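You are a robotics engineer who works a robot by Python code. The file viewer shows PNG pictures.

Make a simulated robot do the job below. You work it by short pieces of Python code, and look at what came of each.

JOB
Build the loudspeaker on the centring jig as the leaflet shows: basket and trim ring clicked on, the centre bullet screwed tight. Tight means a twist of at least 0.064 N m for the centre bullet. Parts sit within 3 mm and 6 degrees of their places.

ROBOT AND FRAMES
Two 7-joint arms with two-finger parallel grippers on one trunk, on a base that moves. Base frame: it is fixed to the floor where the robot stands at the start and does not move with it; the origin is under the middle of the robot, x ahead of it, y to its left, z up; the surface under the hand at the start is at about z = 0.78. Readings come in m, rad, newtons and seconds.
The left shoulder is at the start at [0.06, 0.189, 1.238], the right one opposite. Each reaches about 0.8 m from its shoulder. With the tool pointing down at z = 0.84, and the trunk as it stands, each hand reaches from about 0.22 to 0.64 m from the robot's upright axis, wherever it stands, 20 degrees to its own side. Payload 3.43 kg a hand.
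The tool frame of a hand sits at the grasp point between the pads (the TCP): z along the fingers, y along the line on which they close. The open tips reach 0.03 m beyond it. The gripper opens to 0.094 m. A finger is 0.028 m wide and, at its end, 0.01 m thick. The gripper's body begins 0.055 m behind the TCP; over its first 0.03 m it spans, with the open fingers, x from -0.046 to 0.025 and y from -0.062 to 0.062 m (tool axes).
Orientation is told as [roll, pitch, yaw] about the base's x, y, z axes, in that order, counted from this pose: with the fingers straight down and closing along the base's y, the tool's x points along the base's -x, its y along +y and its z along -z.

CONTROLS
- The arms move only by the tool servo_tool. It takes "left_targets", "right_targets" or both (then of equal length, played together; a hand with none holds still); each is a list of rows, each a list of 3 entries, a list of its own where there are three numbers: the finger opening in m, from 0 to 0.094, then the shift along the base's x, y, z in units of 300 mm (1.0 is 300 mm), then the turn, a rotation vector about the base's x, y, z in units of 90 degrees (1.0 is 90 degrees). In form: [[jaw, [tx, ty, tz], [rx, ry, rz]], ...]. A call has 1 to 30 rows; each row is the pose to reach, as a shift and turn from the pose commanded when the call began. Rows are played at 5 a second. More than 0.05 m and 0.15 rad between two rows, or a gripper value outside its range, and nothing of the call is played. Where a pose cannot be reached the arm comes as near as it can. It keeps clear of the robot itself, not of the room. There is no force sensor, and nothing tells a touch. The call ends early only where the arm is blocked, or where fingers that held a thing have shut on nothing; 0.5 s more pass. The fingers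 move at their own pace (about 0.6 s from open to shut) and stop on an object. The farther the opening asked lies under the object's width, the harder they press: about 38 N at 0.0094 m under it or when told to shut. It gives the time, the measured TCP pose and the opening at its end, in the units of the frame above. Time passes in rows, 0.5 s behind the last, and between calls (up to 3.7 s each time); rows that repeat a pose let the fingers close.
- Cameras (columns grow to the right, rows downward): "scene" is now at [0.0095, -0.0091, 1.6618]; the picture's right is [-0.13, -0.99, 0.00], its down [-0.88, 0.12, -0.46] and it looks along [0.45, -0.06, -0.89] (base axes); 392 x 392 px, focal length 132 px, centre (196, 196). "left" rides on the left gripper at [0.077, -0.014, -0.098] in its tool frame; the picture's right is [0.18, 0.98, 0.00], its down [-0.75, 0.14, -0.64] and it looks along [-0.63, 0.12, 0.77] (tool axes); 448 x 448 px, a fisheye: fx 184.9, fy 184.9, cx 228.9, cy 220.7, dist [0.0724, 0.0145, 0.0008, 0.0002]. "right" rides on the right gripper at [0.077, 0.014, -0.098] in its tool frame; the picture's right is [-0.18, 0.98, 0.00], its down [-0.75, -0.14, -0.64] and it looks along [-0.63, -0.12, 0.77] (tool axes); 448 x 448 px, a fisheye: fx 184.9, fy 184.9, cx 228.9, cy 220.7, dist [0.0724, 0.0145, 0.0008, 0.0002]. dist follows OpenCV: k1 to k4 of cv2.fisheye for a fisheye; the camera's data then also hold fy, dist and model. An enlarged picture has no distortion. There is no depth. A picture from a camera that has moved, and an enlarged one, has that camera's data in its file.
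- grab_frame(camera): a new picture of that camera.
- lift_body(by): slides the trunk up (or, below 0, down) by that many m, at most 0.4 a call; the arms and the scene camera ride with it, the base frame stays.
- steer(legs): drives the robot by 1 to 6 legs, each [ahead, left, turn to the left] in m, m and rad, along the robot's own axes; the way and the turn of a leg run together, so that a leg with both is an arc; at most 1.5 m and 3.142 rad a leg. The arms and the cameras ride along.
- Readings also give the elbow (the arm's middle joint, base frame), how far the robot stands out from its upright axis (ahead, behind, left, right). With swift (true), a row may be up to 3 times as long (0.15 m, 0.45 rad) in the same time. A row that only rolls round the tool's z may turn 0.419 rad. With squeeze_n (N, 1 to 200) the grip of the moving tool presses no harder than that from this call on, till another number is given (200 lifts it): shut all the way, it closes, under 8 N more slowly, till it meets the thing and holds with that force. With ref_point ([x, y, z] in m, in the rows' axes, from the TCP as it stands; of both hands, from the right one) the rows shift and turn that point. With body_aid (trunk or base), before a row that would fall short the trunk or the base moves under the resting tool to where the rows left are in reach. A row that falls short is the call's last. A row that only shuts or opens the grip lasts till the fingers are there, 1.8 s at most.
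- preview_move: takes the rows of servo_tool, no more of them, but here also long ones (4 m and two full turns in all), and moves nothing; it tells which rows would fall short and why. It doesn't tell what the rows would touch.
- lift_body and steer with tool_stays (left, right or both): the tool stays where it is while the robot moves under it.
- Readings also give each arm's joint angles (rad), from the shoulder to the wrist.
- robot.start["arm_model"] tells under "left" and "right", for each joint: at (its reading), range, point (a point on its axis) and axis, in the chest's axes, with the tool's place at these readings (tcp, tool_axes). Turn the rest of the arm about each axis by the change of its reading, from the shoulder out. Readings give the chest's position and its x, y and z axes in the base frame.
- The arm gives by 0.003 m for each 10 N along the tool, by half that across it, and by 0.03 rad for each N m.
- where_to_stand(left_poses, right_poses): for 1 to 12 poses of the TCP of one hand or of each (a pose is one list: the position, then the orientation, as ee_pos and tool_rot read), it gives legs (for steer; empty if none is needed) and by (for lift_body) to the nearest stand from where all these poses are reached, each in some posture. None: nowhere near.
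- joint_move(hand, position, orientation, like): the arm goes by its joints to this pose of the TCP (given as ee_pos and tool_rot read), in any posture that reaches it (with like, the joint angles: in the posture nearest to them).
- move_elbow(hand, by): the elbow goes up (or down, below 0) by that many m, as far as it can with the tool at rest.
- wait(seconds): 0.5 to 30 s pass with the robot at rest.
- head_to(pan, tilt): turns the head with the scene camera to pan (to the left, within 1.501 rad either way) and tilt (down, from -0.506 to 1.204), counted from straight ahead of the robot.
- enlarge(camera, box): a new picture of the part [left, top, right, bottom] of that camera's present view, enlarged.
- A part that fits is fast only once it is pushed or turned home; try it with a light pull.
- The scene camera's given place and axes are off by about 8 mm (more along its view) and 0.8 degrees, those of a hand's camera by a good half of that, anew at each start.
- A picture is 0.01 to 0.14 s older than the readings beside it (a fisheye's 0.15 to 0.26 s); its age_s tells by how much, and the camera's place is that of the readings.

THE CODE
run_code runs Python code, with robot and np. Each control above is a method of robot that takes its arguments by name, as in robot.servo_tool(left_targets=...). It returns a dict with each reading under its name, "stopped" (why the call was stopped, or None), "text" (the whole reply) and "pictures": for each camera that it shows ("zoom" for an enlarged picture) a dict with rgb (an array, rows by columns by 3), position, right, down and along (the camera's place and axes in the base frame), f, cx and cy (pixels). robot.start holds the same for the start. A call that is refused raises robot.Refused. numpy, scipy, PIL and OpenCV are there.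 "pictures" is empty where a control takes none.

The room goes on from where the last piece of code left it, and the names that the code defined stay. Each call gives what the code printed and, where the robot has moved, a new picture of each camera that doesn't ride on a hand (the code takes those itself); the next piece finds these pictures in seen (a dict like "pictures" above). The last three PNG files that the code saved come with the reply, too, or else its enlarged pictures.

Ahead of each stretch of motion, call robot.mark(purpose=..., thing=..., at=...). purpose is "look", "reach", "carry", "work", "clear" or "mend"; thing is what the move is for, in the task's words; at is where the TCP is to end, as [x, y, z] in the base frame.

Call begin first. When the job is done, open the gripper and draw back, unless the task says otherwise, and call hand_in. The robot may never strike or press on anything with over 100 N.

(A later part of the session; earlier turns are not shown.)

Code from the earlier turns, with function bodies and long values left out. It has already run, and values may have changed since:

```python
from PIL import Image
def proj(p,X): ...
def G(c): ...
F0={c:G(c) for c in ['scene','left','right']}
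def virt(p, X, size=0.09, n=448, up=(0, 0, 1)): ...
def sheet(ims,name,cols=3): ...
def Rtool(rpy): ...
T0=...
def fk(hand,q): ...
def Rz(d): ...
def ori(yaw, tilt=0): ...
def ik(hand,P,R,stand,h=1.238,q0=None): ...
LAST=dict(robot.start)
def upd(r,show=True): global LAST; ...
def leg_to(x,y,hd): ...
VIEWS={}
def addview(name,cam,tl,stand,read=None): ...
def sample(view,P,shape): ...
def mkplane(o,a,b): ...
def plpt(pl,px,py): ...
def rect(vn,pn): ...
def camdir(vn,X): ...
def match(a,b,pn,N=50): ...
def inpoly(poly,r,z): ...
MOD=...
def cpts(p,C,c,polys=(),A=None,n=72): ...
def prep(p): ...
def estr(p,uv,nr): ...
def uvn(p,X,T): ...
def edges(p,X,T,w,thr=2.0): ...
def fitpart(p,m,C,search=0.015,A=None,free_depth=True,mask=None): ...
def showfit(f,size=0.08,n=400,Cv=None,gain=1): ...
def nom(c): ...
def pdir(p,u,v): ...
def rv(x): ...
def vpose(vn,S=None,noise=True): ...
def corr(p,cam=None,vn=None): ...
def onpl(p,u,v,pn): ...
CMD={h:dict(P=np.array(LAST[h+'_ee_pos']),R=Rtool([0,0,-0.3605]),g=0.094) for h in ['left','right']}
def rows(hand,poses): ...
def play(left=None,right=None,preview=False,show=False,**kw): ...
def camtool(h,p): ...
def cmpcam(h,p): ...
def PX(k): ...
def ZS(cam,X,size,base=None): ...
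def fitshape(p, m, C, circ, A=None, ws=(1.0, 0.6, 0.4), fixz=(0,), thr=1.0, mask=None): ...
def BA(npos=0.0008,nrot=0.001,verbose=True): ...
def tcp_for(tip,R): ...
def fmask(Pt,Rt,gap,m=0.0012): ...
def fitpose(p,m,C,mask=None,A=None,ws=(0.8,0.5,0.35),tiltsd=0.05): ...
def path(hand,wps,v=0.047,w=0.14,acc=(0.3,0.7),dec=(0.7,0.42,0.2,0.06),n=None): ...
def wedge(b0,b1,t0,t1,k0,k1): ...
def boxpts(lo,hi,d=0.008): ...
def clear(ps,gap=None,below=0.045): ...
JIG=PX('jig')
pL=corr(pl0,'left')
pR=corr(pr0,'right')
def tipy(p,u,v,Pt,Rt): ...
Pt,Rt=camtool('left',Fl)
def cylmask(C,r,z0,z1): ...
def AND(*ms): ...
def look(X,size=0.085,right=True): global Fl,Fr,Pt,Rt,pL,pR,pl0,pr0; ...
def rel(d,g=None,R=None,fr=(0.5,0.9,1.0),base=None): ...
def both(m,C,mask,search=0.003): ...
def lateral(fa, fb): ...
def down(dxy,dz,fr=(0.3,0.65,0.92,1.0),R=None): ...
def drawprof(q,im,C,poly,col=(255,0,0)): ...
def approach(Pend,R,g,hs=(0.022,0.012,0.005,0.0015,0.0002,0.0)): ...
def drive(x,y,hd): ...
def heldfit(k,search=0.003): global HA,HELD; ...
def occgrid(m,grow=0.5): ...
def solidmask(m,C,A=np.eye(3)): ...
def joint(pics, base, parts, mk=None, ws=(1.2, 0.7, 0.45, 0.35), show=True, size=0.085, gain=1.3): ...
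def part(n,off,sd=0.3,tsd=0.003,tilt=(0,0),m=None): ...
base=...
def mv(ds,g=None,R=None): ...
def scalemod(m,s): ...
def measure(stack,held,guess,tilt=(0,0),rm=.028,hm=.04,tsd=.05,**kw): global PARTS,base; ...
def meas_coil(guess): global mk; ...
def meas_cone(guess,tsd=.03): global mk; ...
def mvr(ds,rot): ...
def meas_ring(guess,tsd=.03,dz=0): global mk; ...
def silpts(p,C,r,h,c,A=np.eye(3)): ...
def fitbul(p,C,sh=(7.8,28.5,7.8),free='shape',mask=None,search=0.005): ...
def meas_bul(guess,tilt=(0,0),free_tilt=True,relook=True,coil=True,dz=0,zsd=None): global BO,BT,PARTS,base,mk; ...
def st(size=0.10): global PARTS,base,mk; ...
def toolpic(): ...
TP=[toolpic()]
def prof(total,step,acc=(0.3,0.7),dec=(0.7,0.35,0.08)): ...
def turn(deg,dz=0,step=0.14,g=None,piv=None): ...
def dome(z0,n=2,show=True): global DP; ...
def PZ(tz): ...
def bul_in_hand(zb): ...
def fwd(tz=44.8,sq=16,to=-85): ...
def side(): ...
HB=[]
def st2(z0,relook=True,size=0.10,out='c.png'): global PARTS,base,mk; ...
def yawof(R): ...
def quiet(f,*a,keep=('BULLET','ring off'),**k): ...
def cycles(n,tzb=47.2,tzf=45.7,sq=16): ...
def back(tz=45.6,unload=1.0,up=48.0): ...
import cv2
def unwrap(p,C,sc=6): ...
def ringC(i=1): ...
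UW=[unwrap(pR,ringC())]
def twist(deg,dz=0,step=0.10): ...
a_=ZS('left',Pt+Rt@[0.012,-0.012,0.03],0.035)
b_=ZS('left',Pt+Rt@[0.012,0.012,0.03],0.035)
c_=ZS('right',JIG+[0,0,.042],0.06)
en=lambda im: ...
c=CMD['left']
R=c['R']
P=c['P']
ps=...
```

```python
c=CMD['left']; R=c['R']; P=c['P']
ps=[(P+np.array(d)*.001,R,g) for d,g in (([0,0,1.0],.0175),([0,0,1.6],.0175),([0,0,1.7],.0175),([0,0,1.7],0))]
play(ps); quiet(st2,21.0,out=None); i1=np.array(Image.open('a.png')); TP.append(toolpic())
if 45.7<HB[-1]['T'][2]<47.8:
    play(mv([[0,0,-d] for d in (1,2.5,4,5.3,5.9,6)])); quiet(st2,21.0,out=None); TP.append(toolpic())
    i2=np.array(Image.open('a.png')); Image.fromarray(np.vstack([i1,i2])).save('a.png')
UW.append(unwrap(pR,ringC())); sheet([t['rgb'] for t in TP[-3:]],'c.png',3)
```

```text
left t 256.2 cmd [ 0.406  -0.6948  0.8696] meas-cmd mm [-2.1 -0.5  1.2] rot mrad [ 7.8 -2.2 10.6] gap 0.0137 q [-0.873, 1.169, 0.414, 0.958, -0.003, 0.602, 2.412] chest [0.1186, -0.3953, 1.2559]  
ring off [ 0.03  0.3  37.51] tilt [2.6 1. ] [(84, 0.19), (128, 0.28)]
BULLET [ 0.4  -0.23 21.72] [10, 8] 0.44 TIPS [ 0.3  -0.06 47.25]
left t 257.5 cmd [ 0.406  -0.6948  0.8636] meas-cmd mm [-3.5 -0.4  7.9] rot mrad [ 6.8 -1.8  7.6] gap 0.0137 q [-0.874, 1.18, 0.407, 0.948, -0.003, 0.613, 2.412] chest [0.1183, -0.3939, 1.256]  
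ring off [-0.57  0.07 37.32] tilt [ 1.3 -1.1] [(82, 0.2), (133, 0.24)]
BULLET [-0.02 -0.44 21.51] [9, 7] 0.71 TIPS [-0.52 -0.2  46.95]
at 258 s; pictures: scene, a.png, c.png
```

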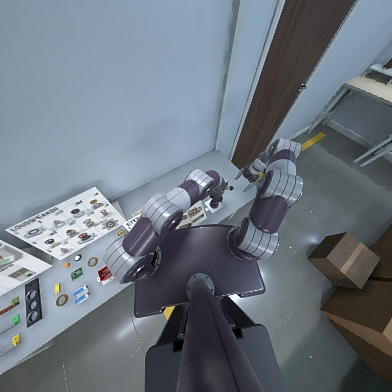

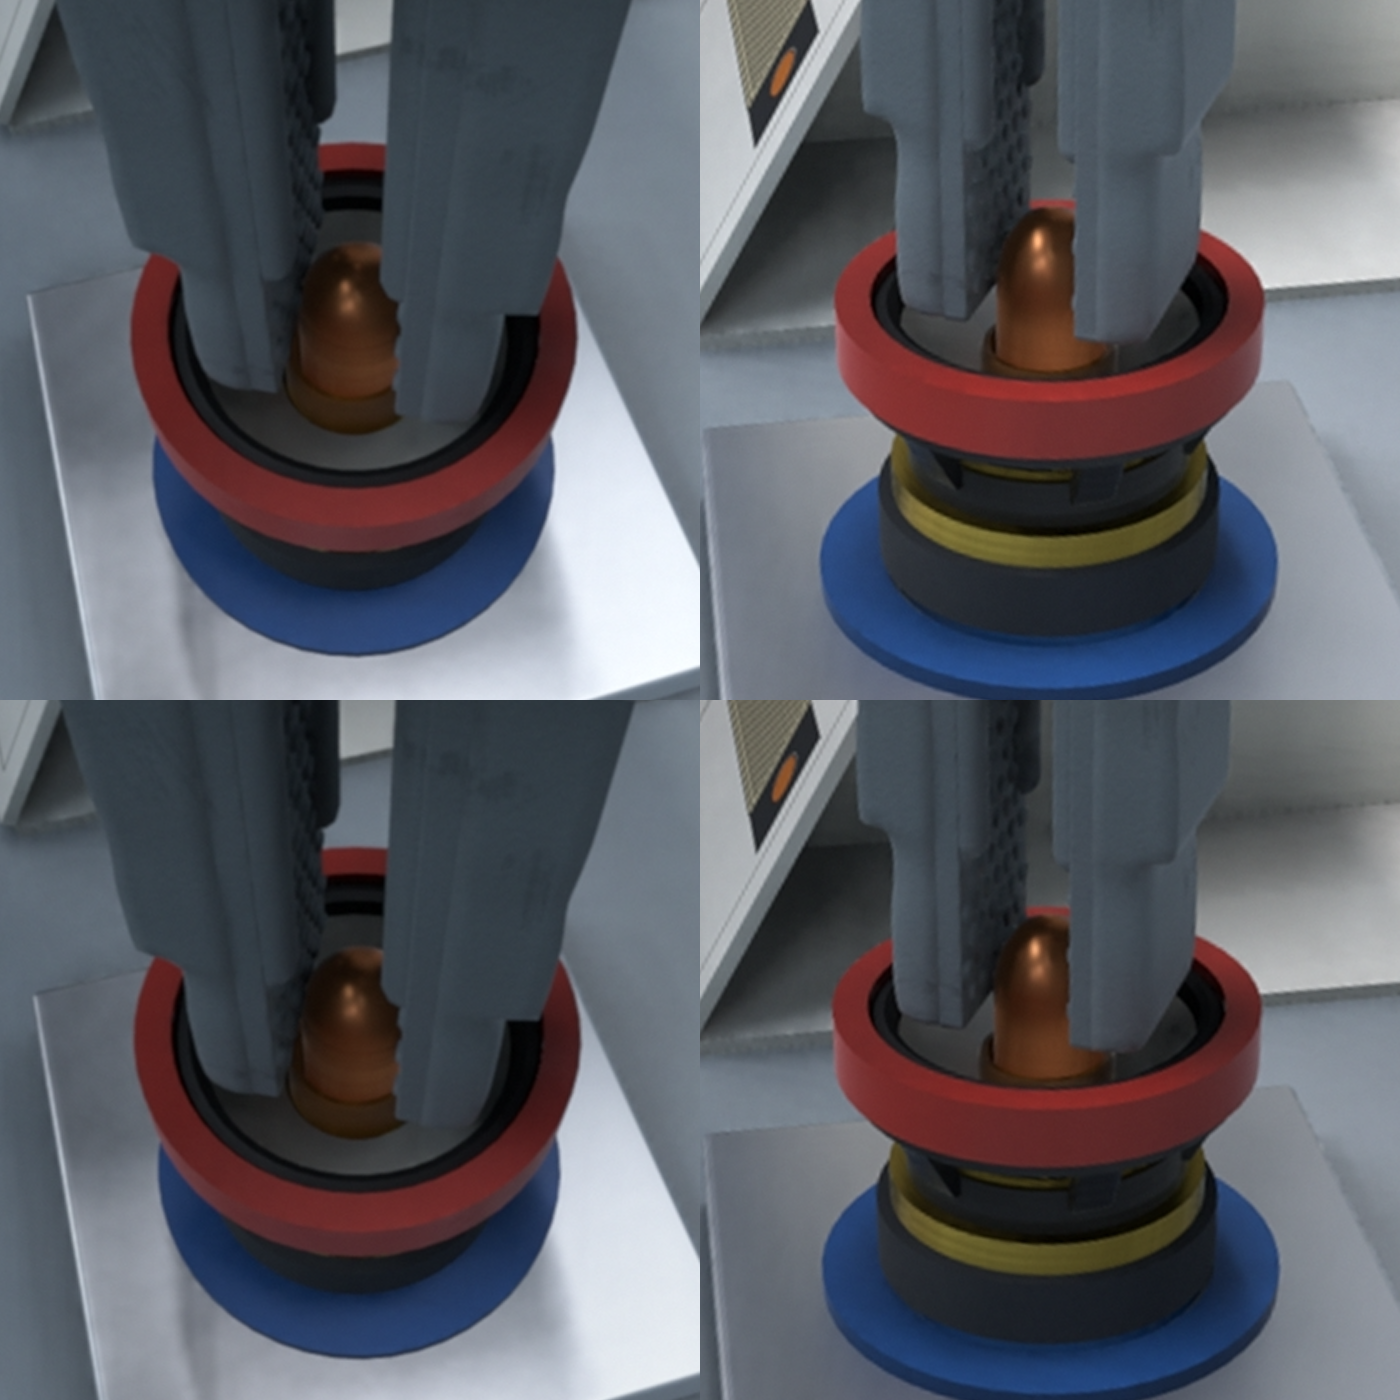

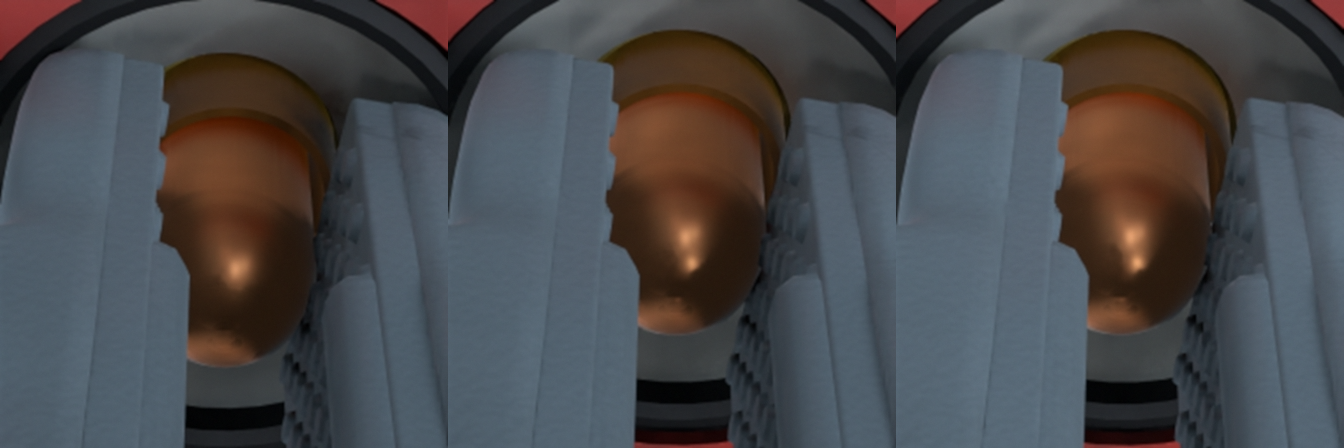

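```python
twist(20,0,0.09)
```

```text
left t 259.2 cmd [ 0.406  -0.6948  0.8636] meas-cmd mm [-2.2 -1.   6. ] rot mrad [-0.6 -2.1 12.7] gap 0.013 q [-0.874, 1.175, 0.414, 0.955, -0.003, 0.597, 2.066] chest [0.118, -0.3943, 1.256]  
left cam-derived - cmd [-2.5 -0.1  6.3] [ 0.8 -2.6  9.4]
base [[0.4039, -0.6939, 0.7941], [0.4034, -0.6946, 0.7929]]
jig2 off [-0. -0. -0.] tilt [-0.3  0.5] [(47, 0.12), (72, 0.11)]
magnet2 off [-0.   -0.45  4.9 ] tilt [0.1 1.9] [(38, 0.09), (59, 0.25)]
plate4 off [ 0.09  0.12 12.12] tilt [-0.1  1.3] [(80, 0.13)]
basket0 off [-0.  -0.6 20.1] tilt [-0.  0.] []
cone2 off [-0.  -0.8 31.4] tilt [-0. -0.] []
ring off [ 0.04 -0.06 37.29] tilt [ 1.3 -0.6] [(79, 0.18), (115, 0.28)]
BULLET [ 0.95 -0.08 20.68] [8, 5] 0.74 TIPS [-0.33 -0.88 45.75]
yaw 46.99999999999999
at 259 s; pictures: scene, a.png, b.png, c.png
```

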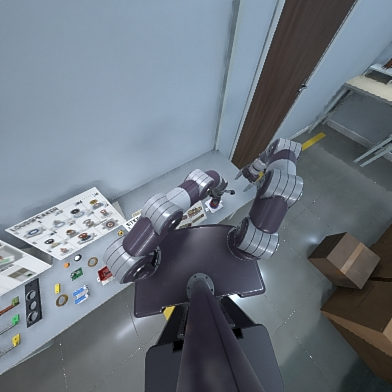

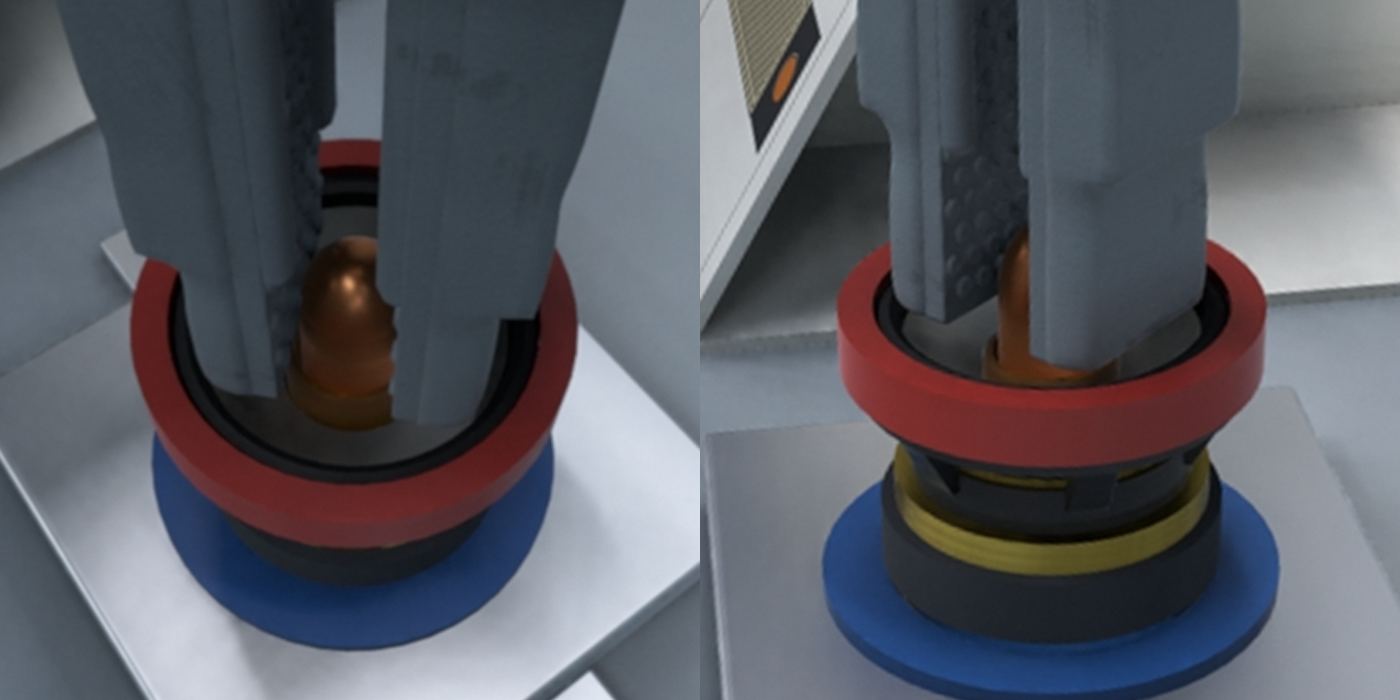

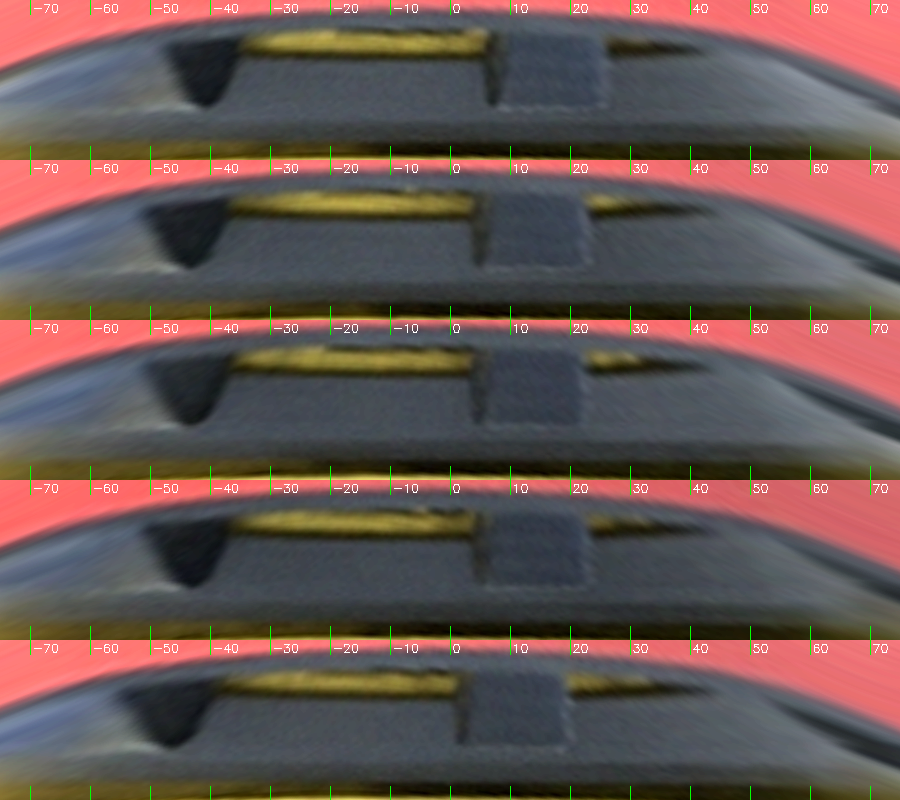

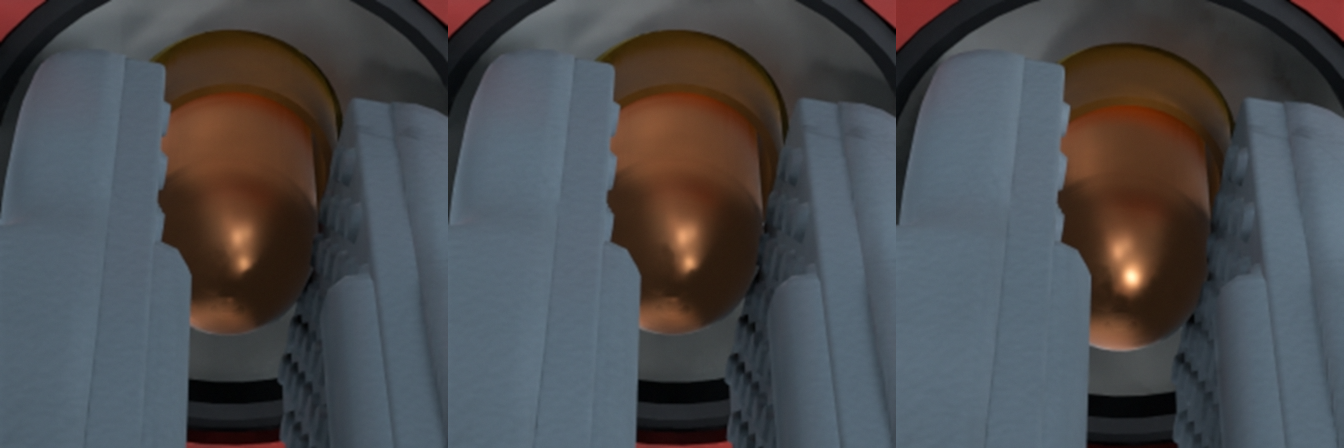

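```python
twist(18,3.2,0.07)
```

```text
left t 261.1 cmd [ 0.406  -0.6948  0.8668] meas-cmd mm [-2.4 -0.8  2.9] rot mrad [-0.4 -1.4  7.9] gap 0.013 q [-0.874, 1.171, 0.415, 0.958, -0.002, 0.593, 1.747] chest [0.1193, -0.3954, 1.2564]  
left cam-derived - cmd [-3.  -0.2  3.2] [ 1.5 -0.5  3.3]
base [[0.4036, -0.6941, 0.794], [0.4031, -0.6951, 0.7953]]
jig2 off [-0. -0. -0.] tilt [-0.4  0.6] [(47, 0.14), (72, 0.12)]
magnet2 off [-0.1  -0.4   4.89] tilt [0.2 1.9] [(38, 0.07), (59, 0.23)]
plate4 off [ 0.14  0.1  12.13] tilt [-0.   1.6] [(80, 0.13)]
basket0 off [-0.  -0.6 20.1] tilt [-0.  0.] []
cone2 off [ 0.  -0.8 31.4] tilt [0. 0.] []
ring off [ 0.11 -0.13 37.35] tilt [ 1.8 -1.3] [(79, 0.19), (111, 0.26)]
BULLET [ 0.5  -0.78 21.75] [7, 4] 0.49 TIPS [-0.55 -0.87 46.02]
yaw 28.999999999999996
at 261 s; pictures: scene, a.png, b.png, c.png
```

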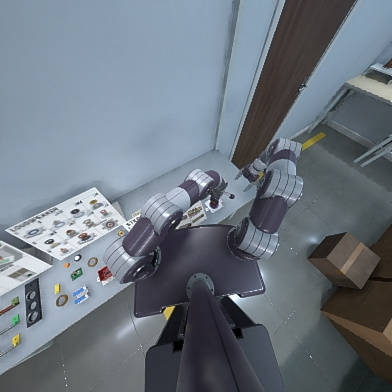

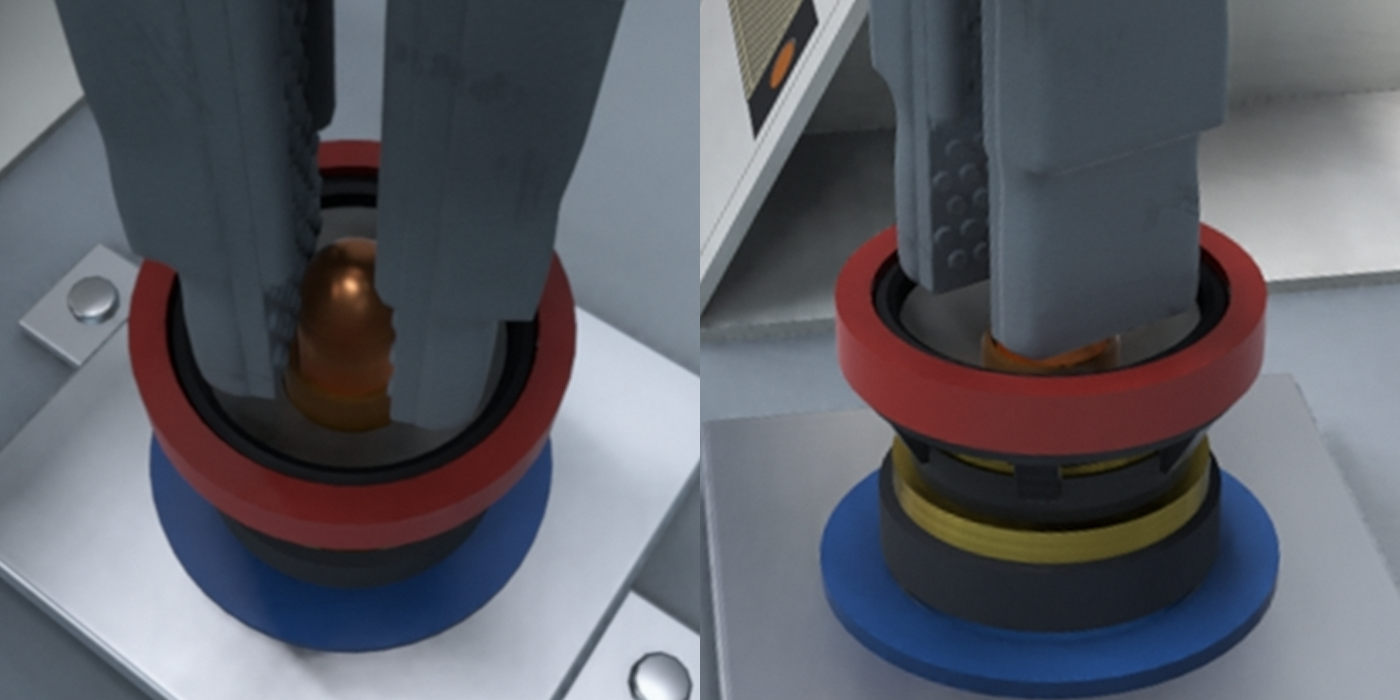

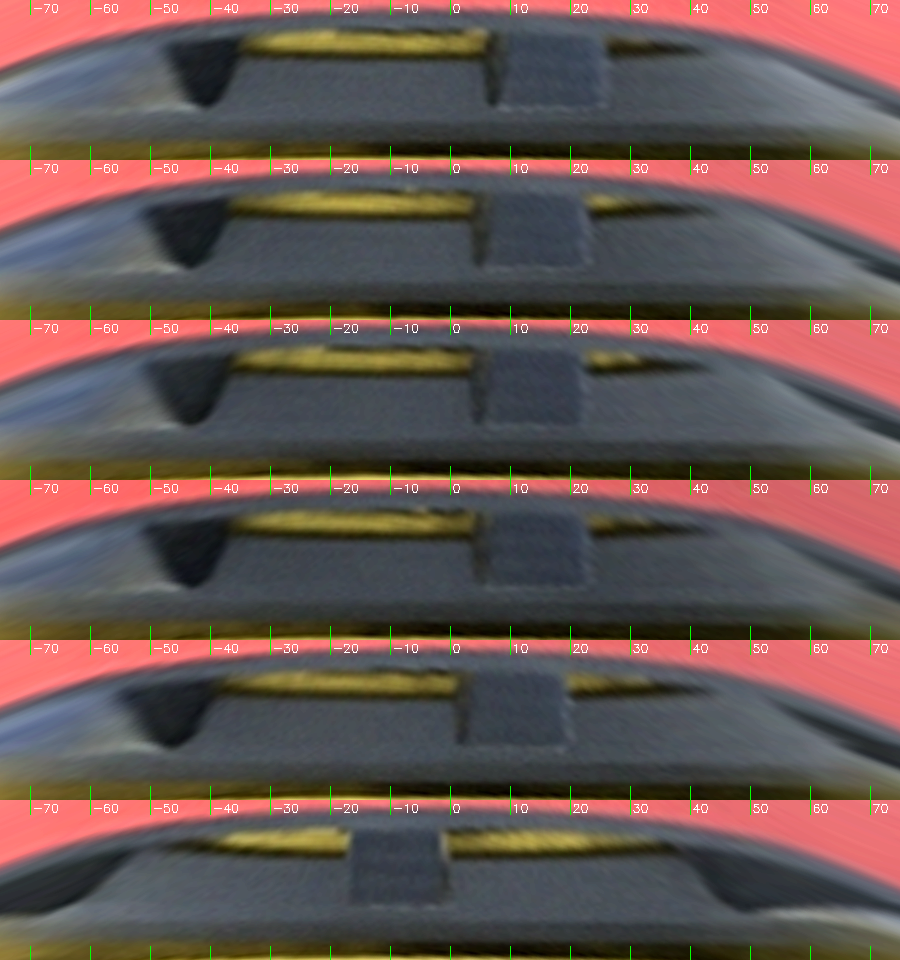

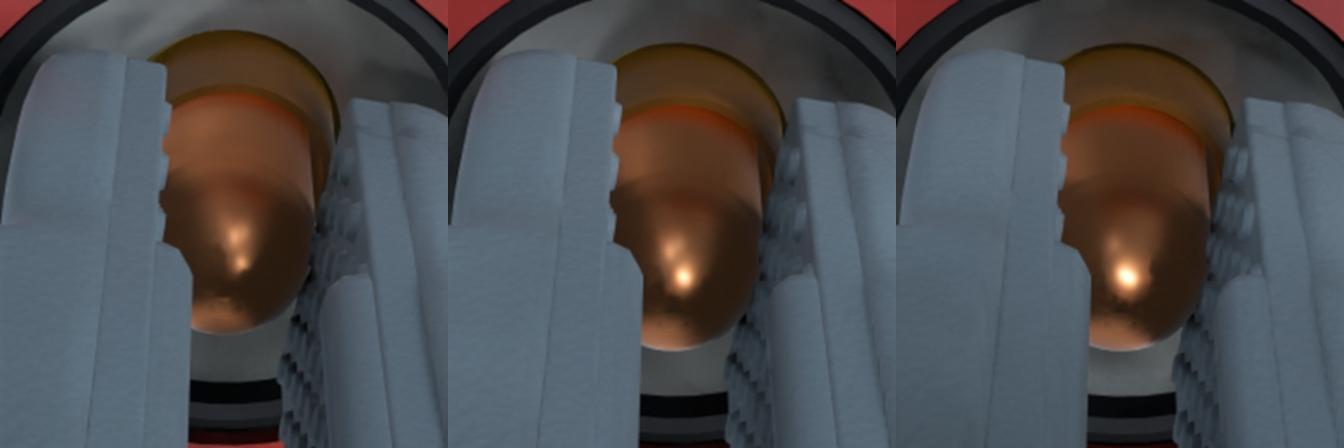

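```python
play(mv([[0,0,.8],[0,0,1.8],[0,0,2.3],[0,0,2.4]])); st(); TP.append(toolpic()); sheet([t['rgb'] for t in TP[-2:]],'c.png',2)
```

```text
left t 262.0 cmd [ 0.406  -0.6948  0.8692] meas-cmd mm [-2.8 -1.1  2.1] rot mrad [-1.4  0.4  7.9] gap 0.013 q [-0.874, 1.164, 0.417, 0.963, 0.0, 0.593, 1.744] chest [0.1194, -0.3956, 1.2565]  
left cam-derived - cmd [-1.9  0.4  1.8] [0.3 0.3 5.4]
base [[0.4044, -0.694, 0.7949], [0.403, -0.6952, 0.7953]]
jig2 off [ 0. -0. -0.] tilt [-0.7  1.8] [(47, 0.1), (72, 0.08)]
magnet2 off [ 0.  -0.1  4.9] tilt [ 3.8 10.9] [(39, 0.22), (56, 0.17)]
plate4 off [ 0.27 -0.6  12.98] tilt [-0.7  1.6] [(80, 0.09)]
basket0 off [ 0.2 -0.6 20.1] tilt [-0. -0.] []
cone2 off [ 0.14 -0.36 31.47] tilt [ 0.1 -0.1] [(5, 0.05)]
ring off [ 0.31  0.38 37.43] tilt [ 3.3 -4.4] [(99, 0.21), (133, 0.23)]
TIPS [-0.37 -0.37 46.14] HELDpt [-1.96 -1.83 24.94] cmd-based tips [ 0.19 -0.76 47.8 ]
at 262 s; pictures: scene, a.png, c.png
```

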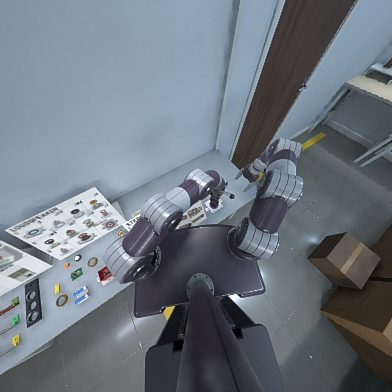

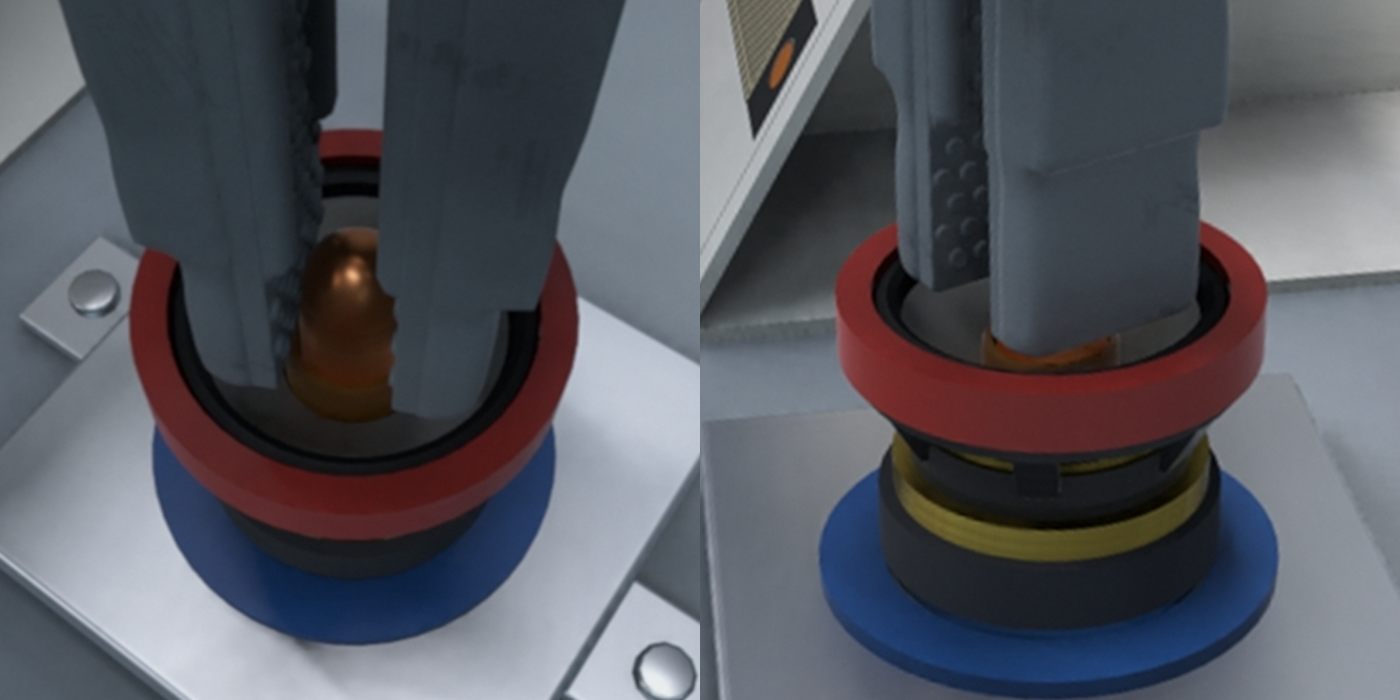

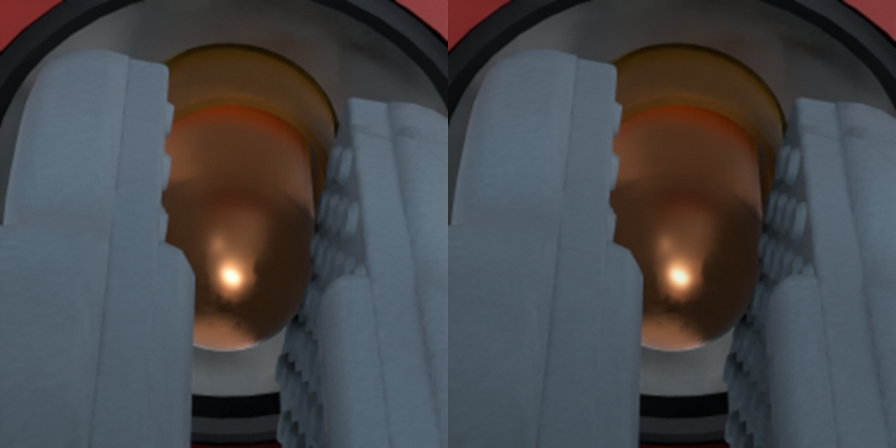

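```python
i1=virt(pR,JIG+[0,0,.02],.075,700)['rgb']
play(mv([[0,0,.5],[0,0,.9],[0,0,1.0]])); st(); TP.append(toolpic()); sheet([t['rgb'] for t in TP[-2:]],'c.png',2)
sheet([i1,virt(pR,JIG+[0,0,.02],.075,700)['rgb']],'b.png',2)
```

```text
left t 262.7 cmd [ 0.406  -0.6948  0.8702] meas-cmd mm [-2.4  0.2  1.7] rot mrad [-1.4  0.4  7.9] gap 0.013 q [-0.873, 1.161, 0.417, 0.965, -0.002, 0.595, 1.744] chest [0.1195, -0.3955, 1.2565]  
left cam-derived - cmd [-2.2  0.2  2. ] [ 0.4 -0.6  5.8]
base [[0.4039, -0.6941, 0.7945], [0.4034, -0.6952, 0.7952]]
jig2 off [ 0. -0. -0.] tilt [-0.3  1. ] [(48, 0.26), (72, 0.18)]
magnet2 off [-0.09 -0.49  6.42] tilt [15.8 14.8] [(40, 0.87), (56, 0.17)]
plate4 off [ 0.38 -0.6  14.26] tilt [7.8 3.2] [(80, 0.08)]
basket0 off [ 0.2 -0.6 20.1] tilt [-0. -0.] []
cone2 off [ 0.03  0.56 31.62] tilt [ 0.3 -0.2] [(5, 0.43)]
ring off [ 0.63  0.33 38.78] tilt [11.2 -3.5] [(98, 0.24), (136, 0.22)]
TIPS [-0.05 -0.45 47.69] HELDpt [-1.62 -1.91 26.49] cmd-based tips [ 0.19 -0.76 48.8 ]
at 263 s; pictures: scene, a.png, c.png, b.png
```

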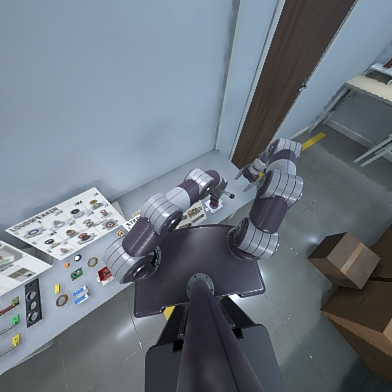

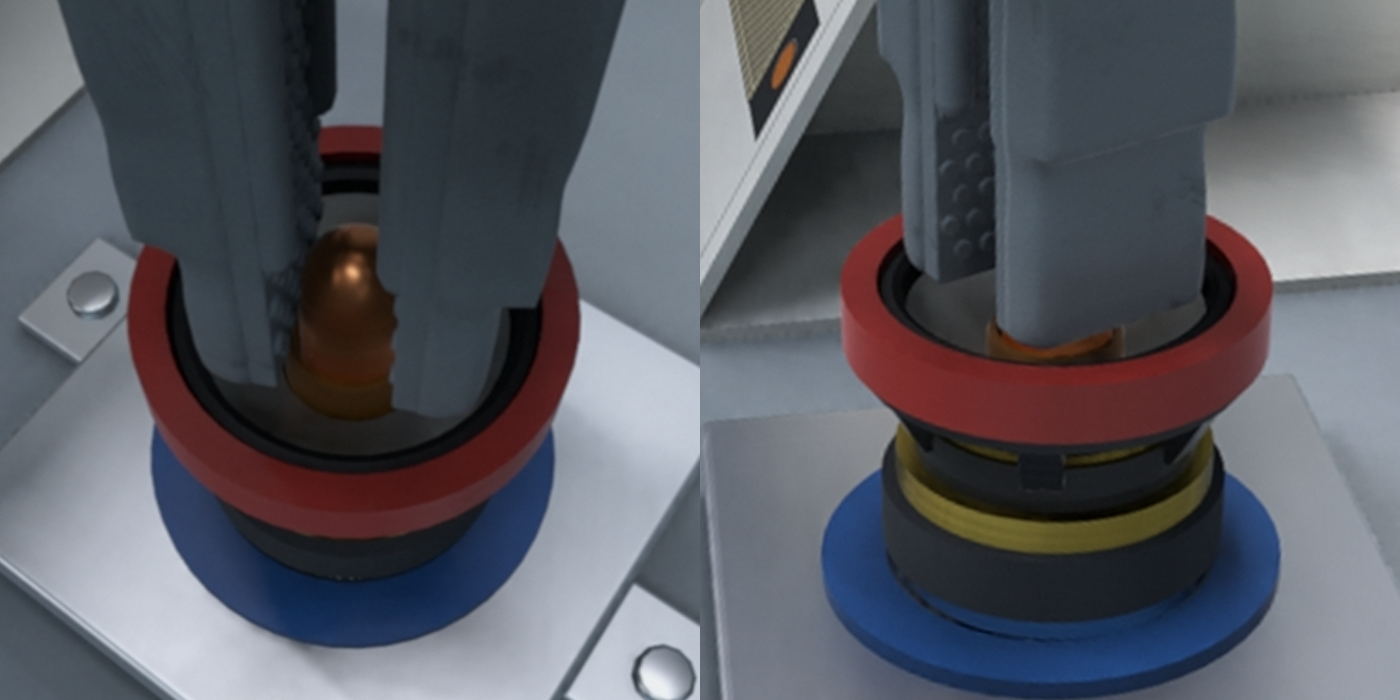

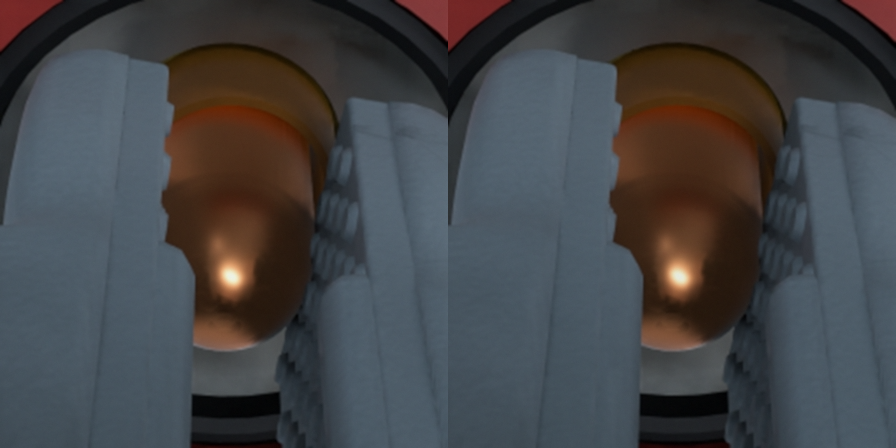

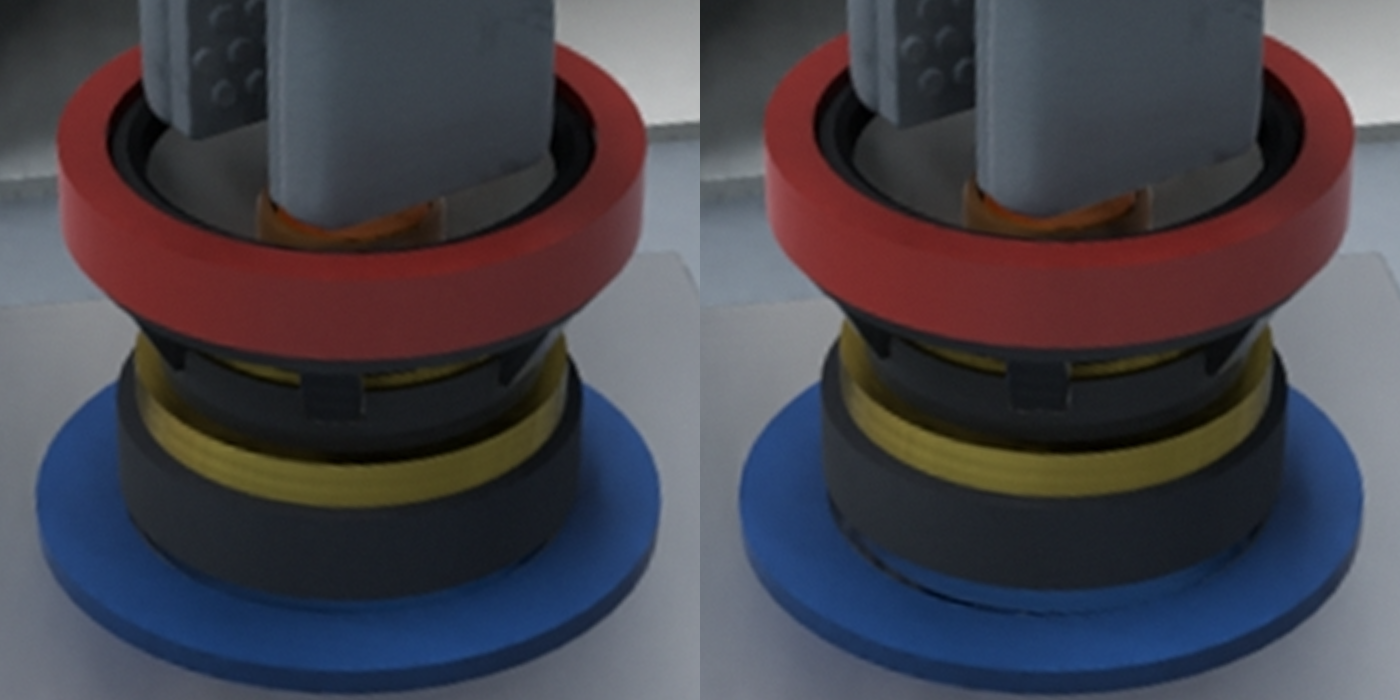

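```python
play(mv([[0,0,-.7],[0,0,-1.8],[0,0,-2.7],[0,0,-3.0]])); st()
c=CMD['left']; P=c['P']; R=c['R']
ps=[(P,R,.017),(P+[0,0,.003],R,.017),(P+[0,0,.012],R,.017),(P+[-.001,0,.032],R,.024),(P+[-.005,0,.062],R,.042),(P+[-.014,0,.094],R,.06),(P+[-.025,0,.118],R,.07),(P+[-.032,0,.128],R,.07),(P+[-.034,0,.130],R,.07)]
clear(ps,0.014,0); play(ps,preview=True)
```

```text
left t 263.6 cmd [ 0.406  -0.6948  0.8672] meas-cmd mm [-3.7 -1.5  2.4] rot mrad [0.4 1.4 7.9] gap 0.013 q [-0.873, 1.173, 0.414, 0.956, 0.0, 0.597, 1.744] chest [0.1189, -0.3952, 1.2565]  
left cam-derived - cmd [-3.5  0.7  2.7] [0.1 1.1 5.8]
base [[0.4024, -0.6938, 0.7935], [0.4033, -0.6949, 0.7951]]
jig2 off [ 0. -0. -0.] tilt [-1.   1.1] [(48, 0.28), (72, 0.07)]
magnet2 off [-0.12 -0.34  5.13] tilt [15.5 22.8] [(40, 0.71), (58, 0.2)]
plate4 off [ 0.36 -0.6  13.29] tilt [4.4 2.3] [(80, 0.07)]
basket0 off [ 0.2 -0.6 20.1] tilt [0. 0.] []
cone2 off [ 0.12 -0.64 31.43] tilt [ 0. -0.] [(2, 0.11)]
ring off [ 0.57  0.45 37.76] tilt [ 8.8 -4. ] [(96, 0.2), (133, 0.19)]
TIPS [ 0.01 -0.28 46.42] HELDpt [-1.6  -1.74 25.22] cmd-based tips [ 0.19 -0.76 45.8 ]
9 rows; clearance mm [30 30 30 33 41 57 72 84 89]
every row is in reach
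at 264 s; pictures: scene, a.png
```

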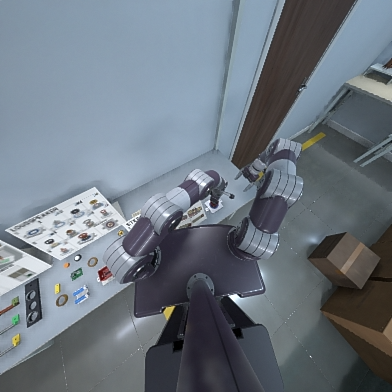

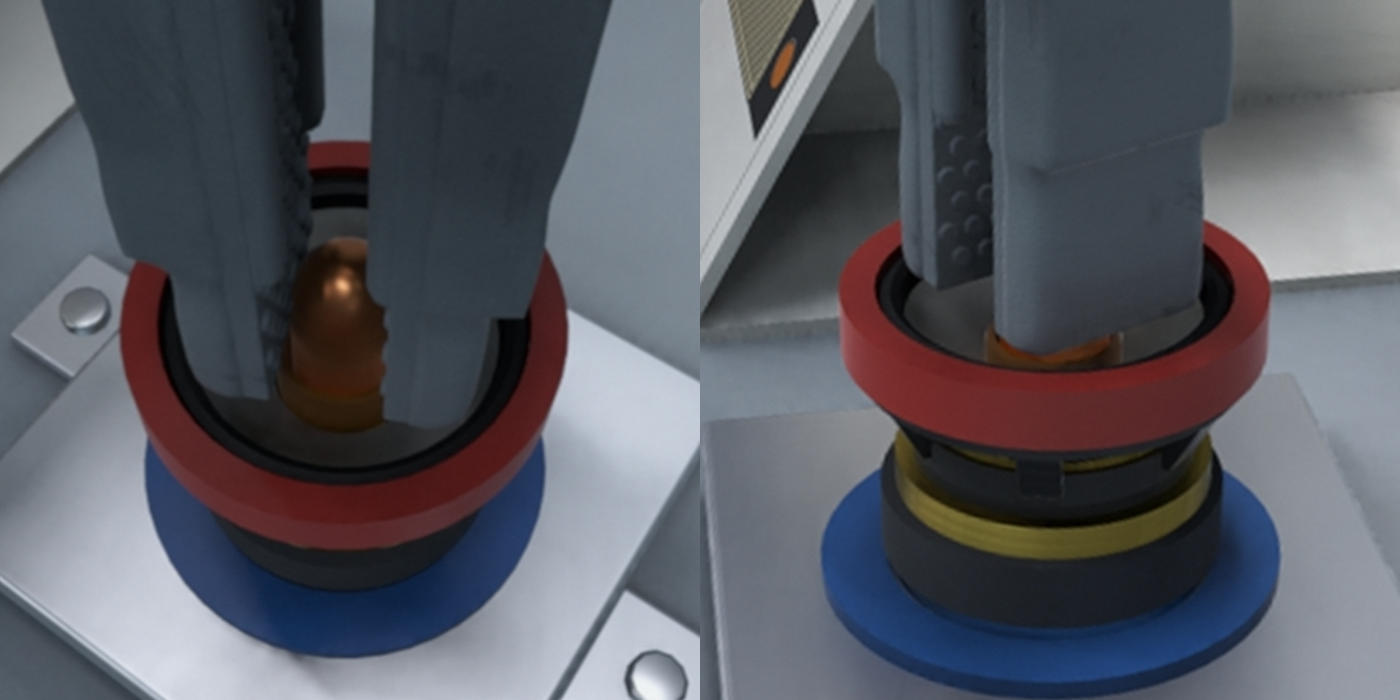

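```python
ps=[(p_[0],p_[1],max(p_[2],.018)) for p_ in ps]
robot.mark(purpose='clear',thing='centre bullet',at=ps[-1][0].tolist())
play(ps)
look(JIG+[0,0,.03],0.10)
mk=fmask(Pt,Rt,LAST['left_finger_gap'],0.002)
fr=both(MOD['ring'],JIG+[0,0,.037],AND(mk,cylmask(JIG,.01,.02,.06)),0.005); b0=[f['C']-np.array([.2,0,37.4])*.001 for f in fr]
P_=[part('jig2',[0,0,0],.01,.002),part('magnet2',[0.0,-.3,4.83],[1.5,1.5,1],.02),part('plate4',[.2,0,12.15],[1.5,1.5,.3],.02),part('basket0',[.2,0,20.1],.1),part('bul0',[.2,-.3,21],.1),part('coil2',[.2,0,16.7],[1.5,1.5,1],.01),part('cone2',[.2,0,31.4],[1.5,1.5,1],.01),part('ring',[.2,0,37.4],[1.5,1.5,1],.02)]
base,PARTS=joint([pL,pR],b0,P_,mk,ws=(1.5,1.1,.7,.45,.35),show=False)
BR=base[1]; dome(21,1,False)
```

```text
left t 265.9 cmd [ 0.372  -0.6948  0.9972] meas-cmd mm [-4.1 -1.   2.5] rot mrad [ 4.3 -5.6  6.9] gap 0.0698 q [-0.944, 0.787, 0.44, 1.213, -0.01, 0.703, 1.822] chest [0.1191, -0.3952, 1.2565]  
left cam-derived - cmd [-2.9  2.2  1. ] [ 6.4 -5.3  6.8]
base [[0.4006, -0.691, 0.7965], [0.4035, -0.6943, 0.7944]]
jig2 off [-0.  0.  0.] tilt [-0.8  1.8] [(53, 0.12), (73, 0.08)]
magnet2 off [ 0.13 -0.22  4.27] tilt [ 6.  34.9] [(32, 0.16), (60, 0.24)]
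plate4 off [ 0.29 -0.31 12.17] tilt [-0.3  9.8] [(80, 0.08)]
basket0 off [ 0.2  0.  20.1] tilt [ 0. -0.] []
bul0 off [ 0.2 -0.3 21. ] tilt [ 0. -0.] []
coil2 off [ 0.05 -0.02 16.91] tilt [ 0.3 -1.2] [(12, 0.11)]
cone2 off [ 0.4  -0.73 31.38] tilt [7.2 6.5] [(54, 0.09), (39, 0.1)]
ring off [ 0.25 -0.35 37.53] tilt [ 0.2 -4. ] [(227, 0.15), (214, 0.22)]
dome-> bullet bottom [[0.38, -0.4, 20.33]] 5 0.5
at 266 s; pictures: scene, a.png
```

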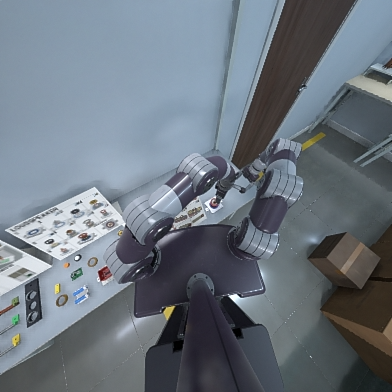

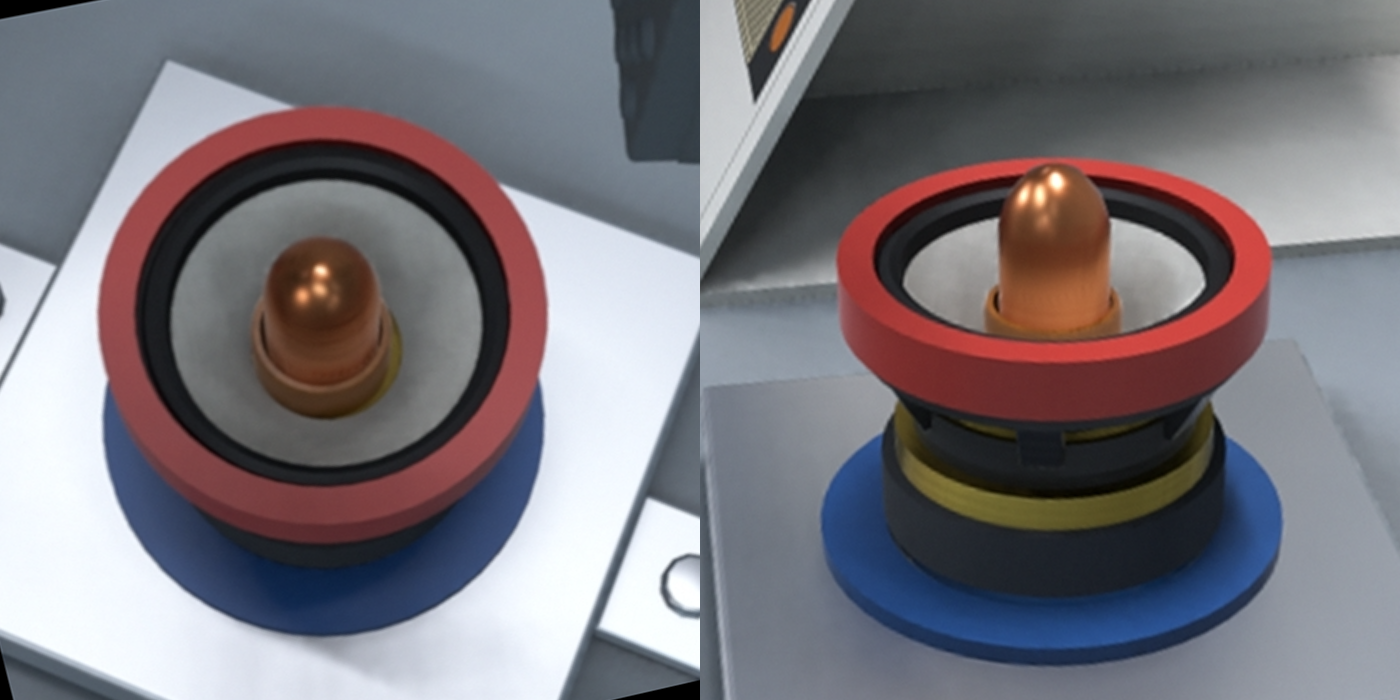

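```python
print({k:type(v) for k,v in T0.items()} if isinstance(T0,dict) else len(T0)); print(list(F0), list(VIEWS))
Fs=G('scene'); Fl=G('left'); Fr=G('right')
z1=robot.enlarge(camera='scene',box=[0,170,140,310])['pictures']['zoom']; z2=robot.enlarge(camera='scene',box=[0,260,110,370])['pictures']['zoom']; z3=robot.enlarge(camera='scene',box=[150,140,270,260])['pictures']['zoom']
rs=lambda im:cv2.resize(im,(640,640),interpolation=cv2.INTER_CUBIC)
sheet([rs(x['rgb']) for x in (z1,z2,z3,Fl,Fr,F0['scene'])],'a.png',3)
```

```text
{'left': <class 'list'>, 'right': <class 'list'>, 'scene': <class 'list'>}
['scene', 'left', 'right'] ['l0', 'l1', 'r0', 'r1', 's0', 's1', 'l2', 'r2', 'l3']
at 266 s; pictures: a.png
```

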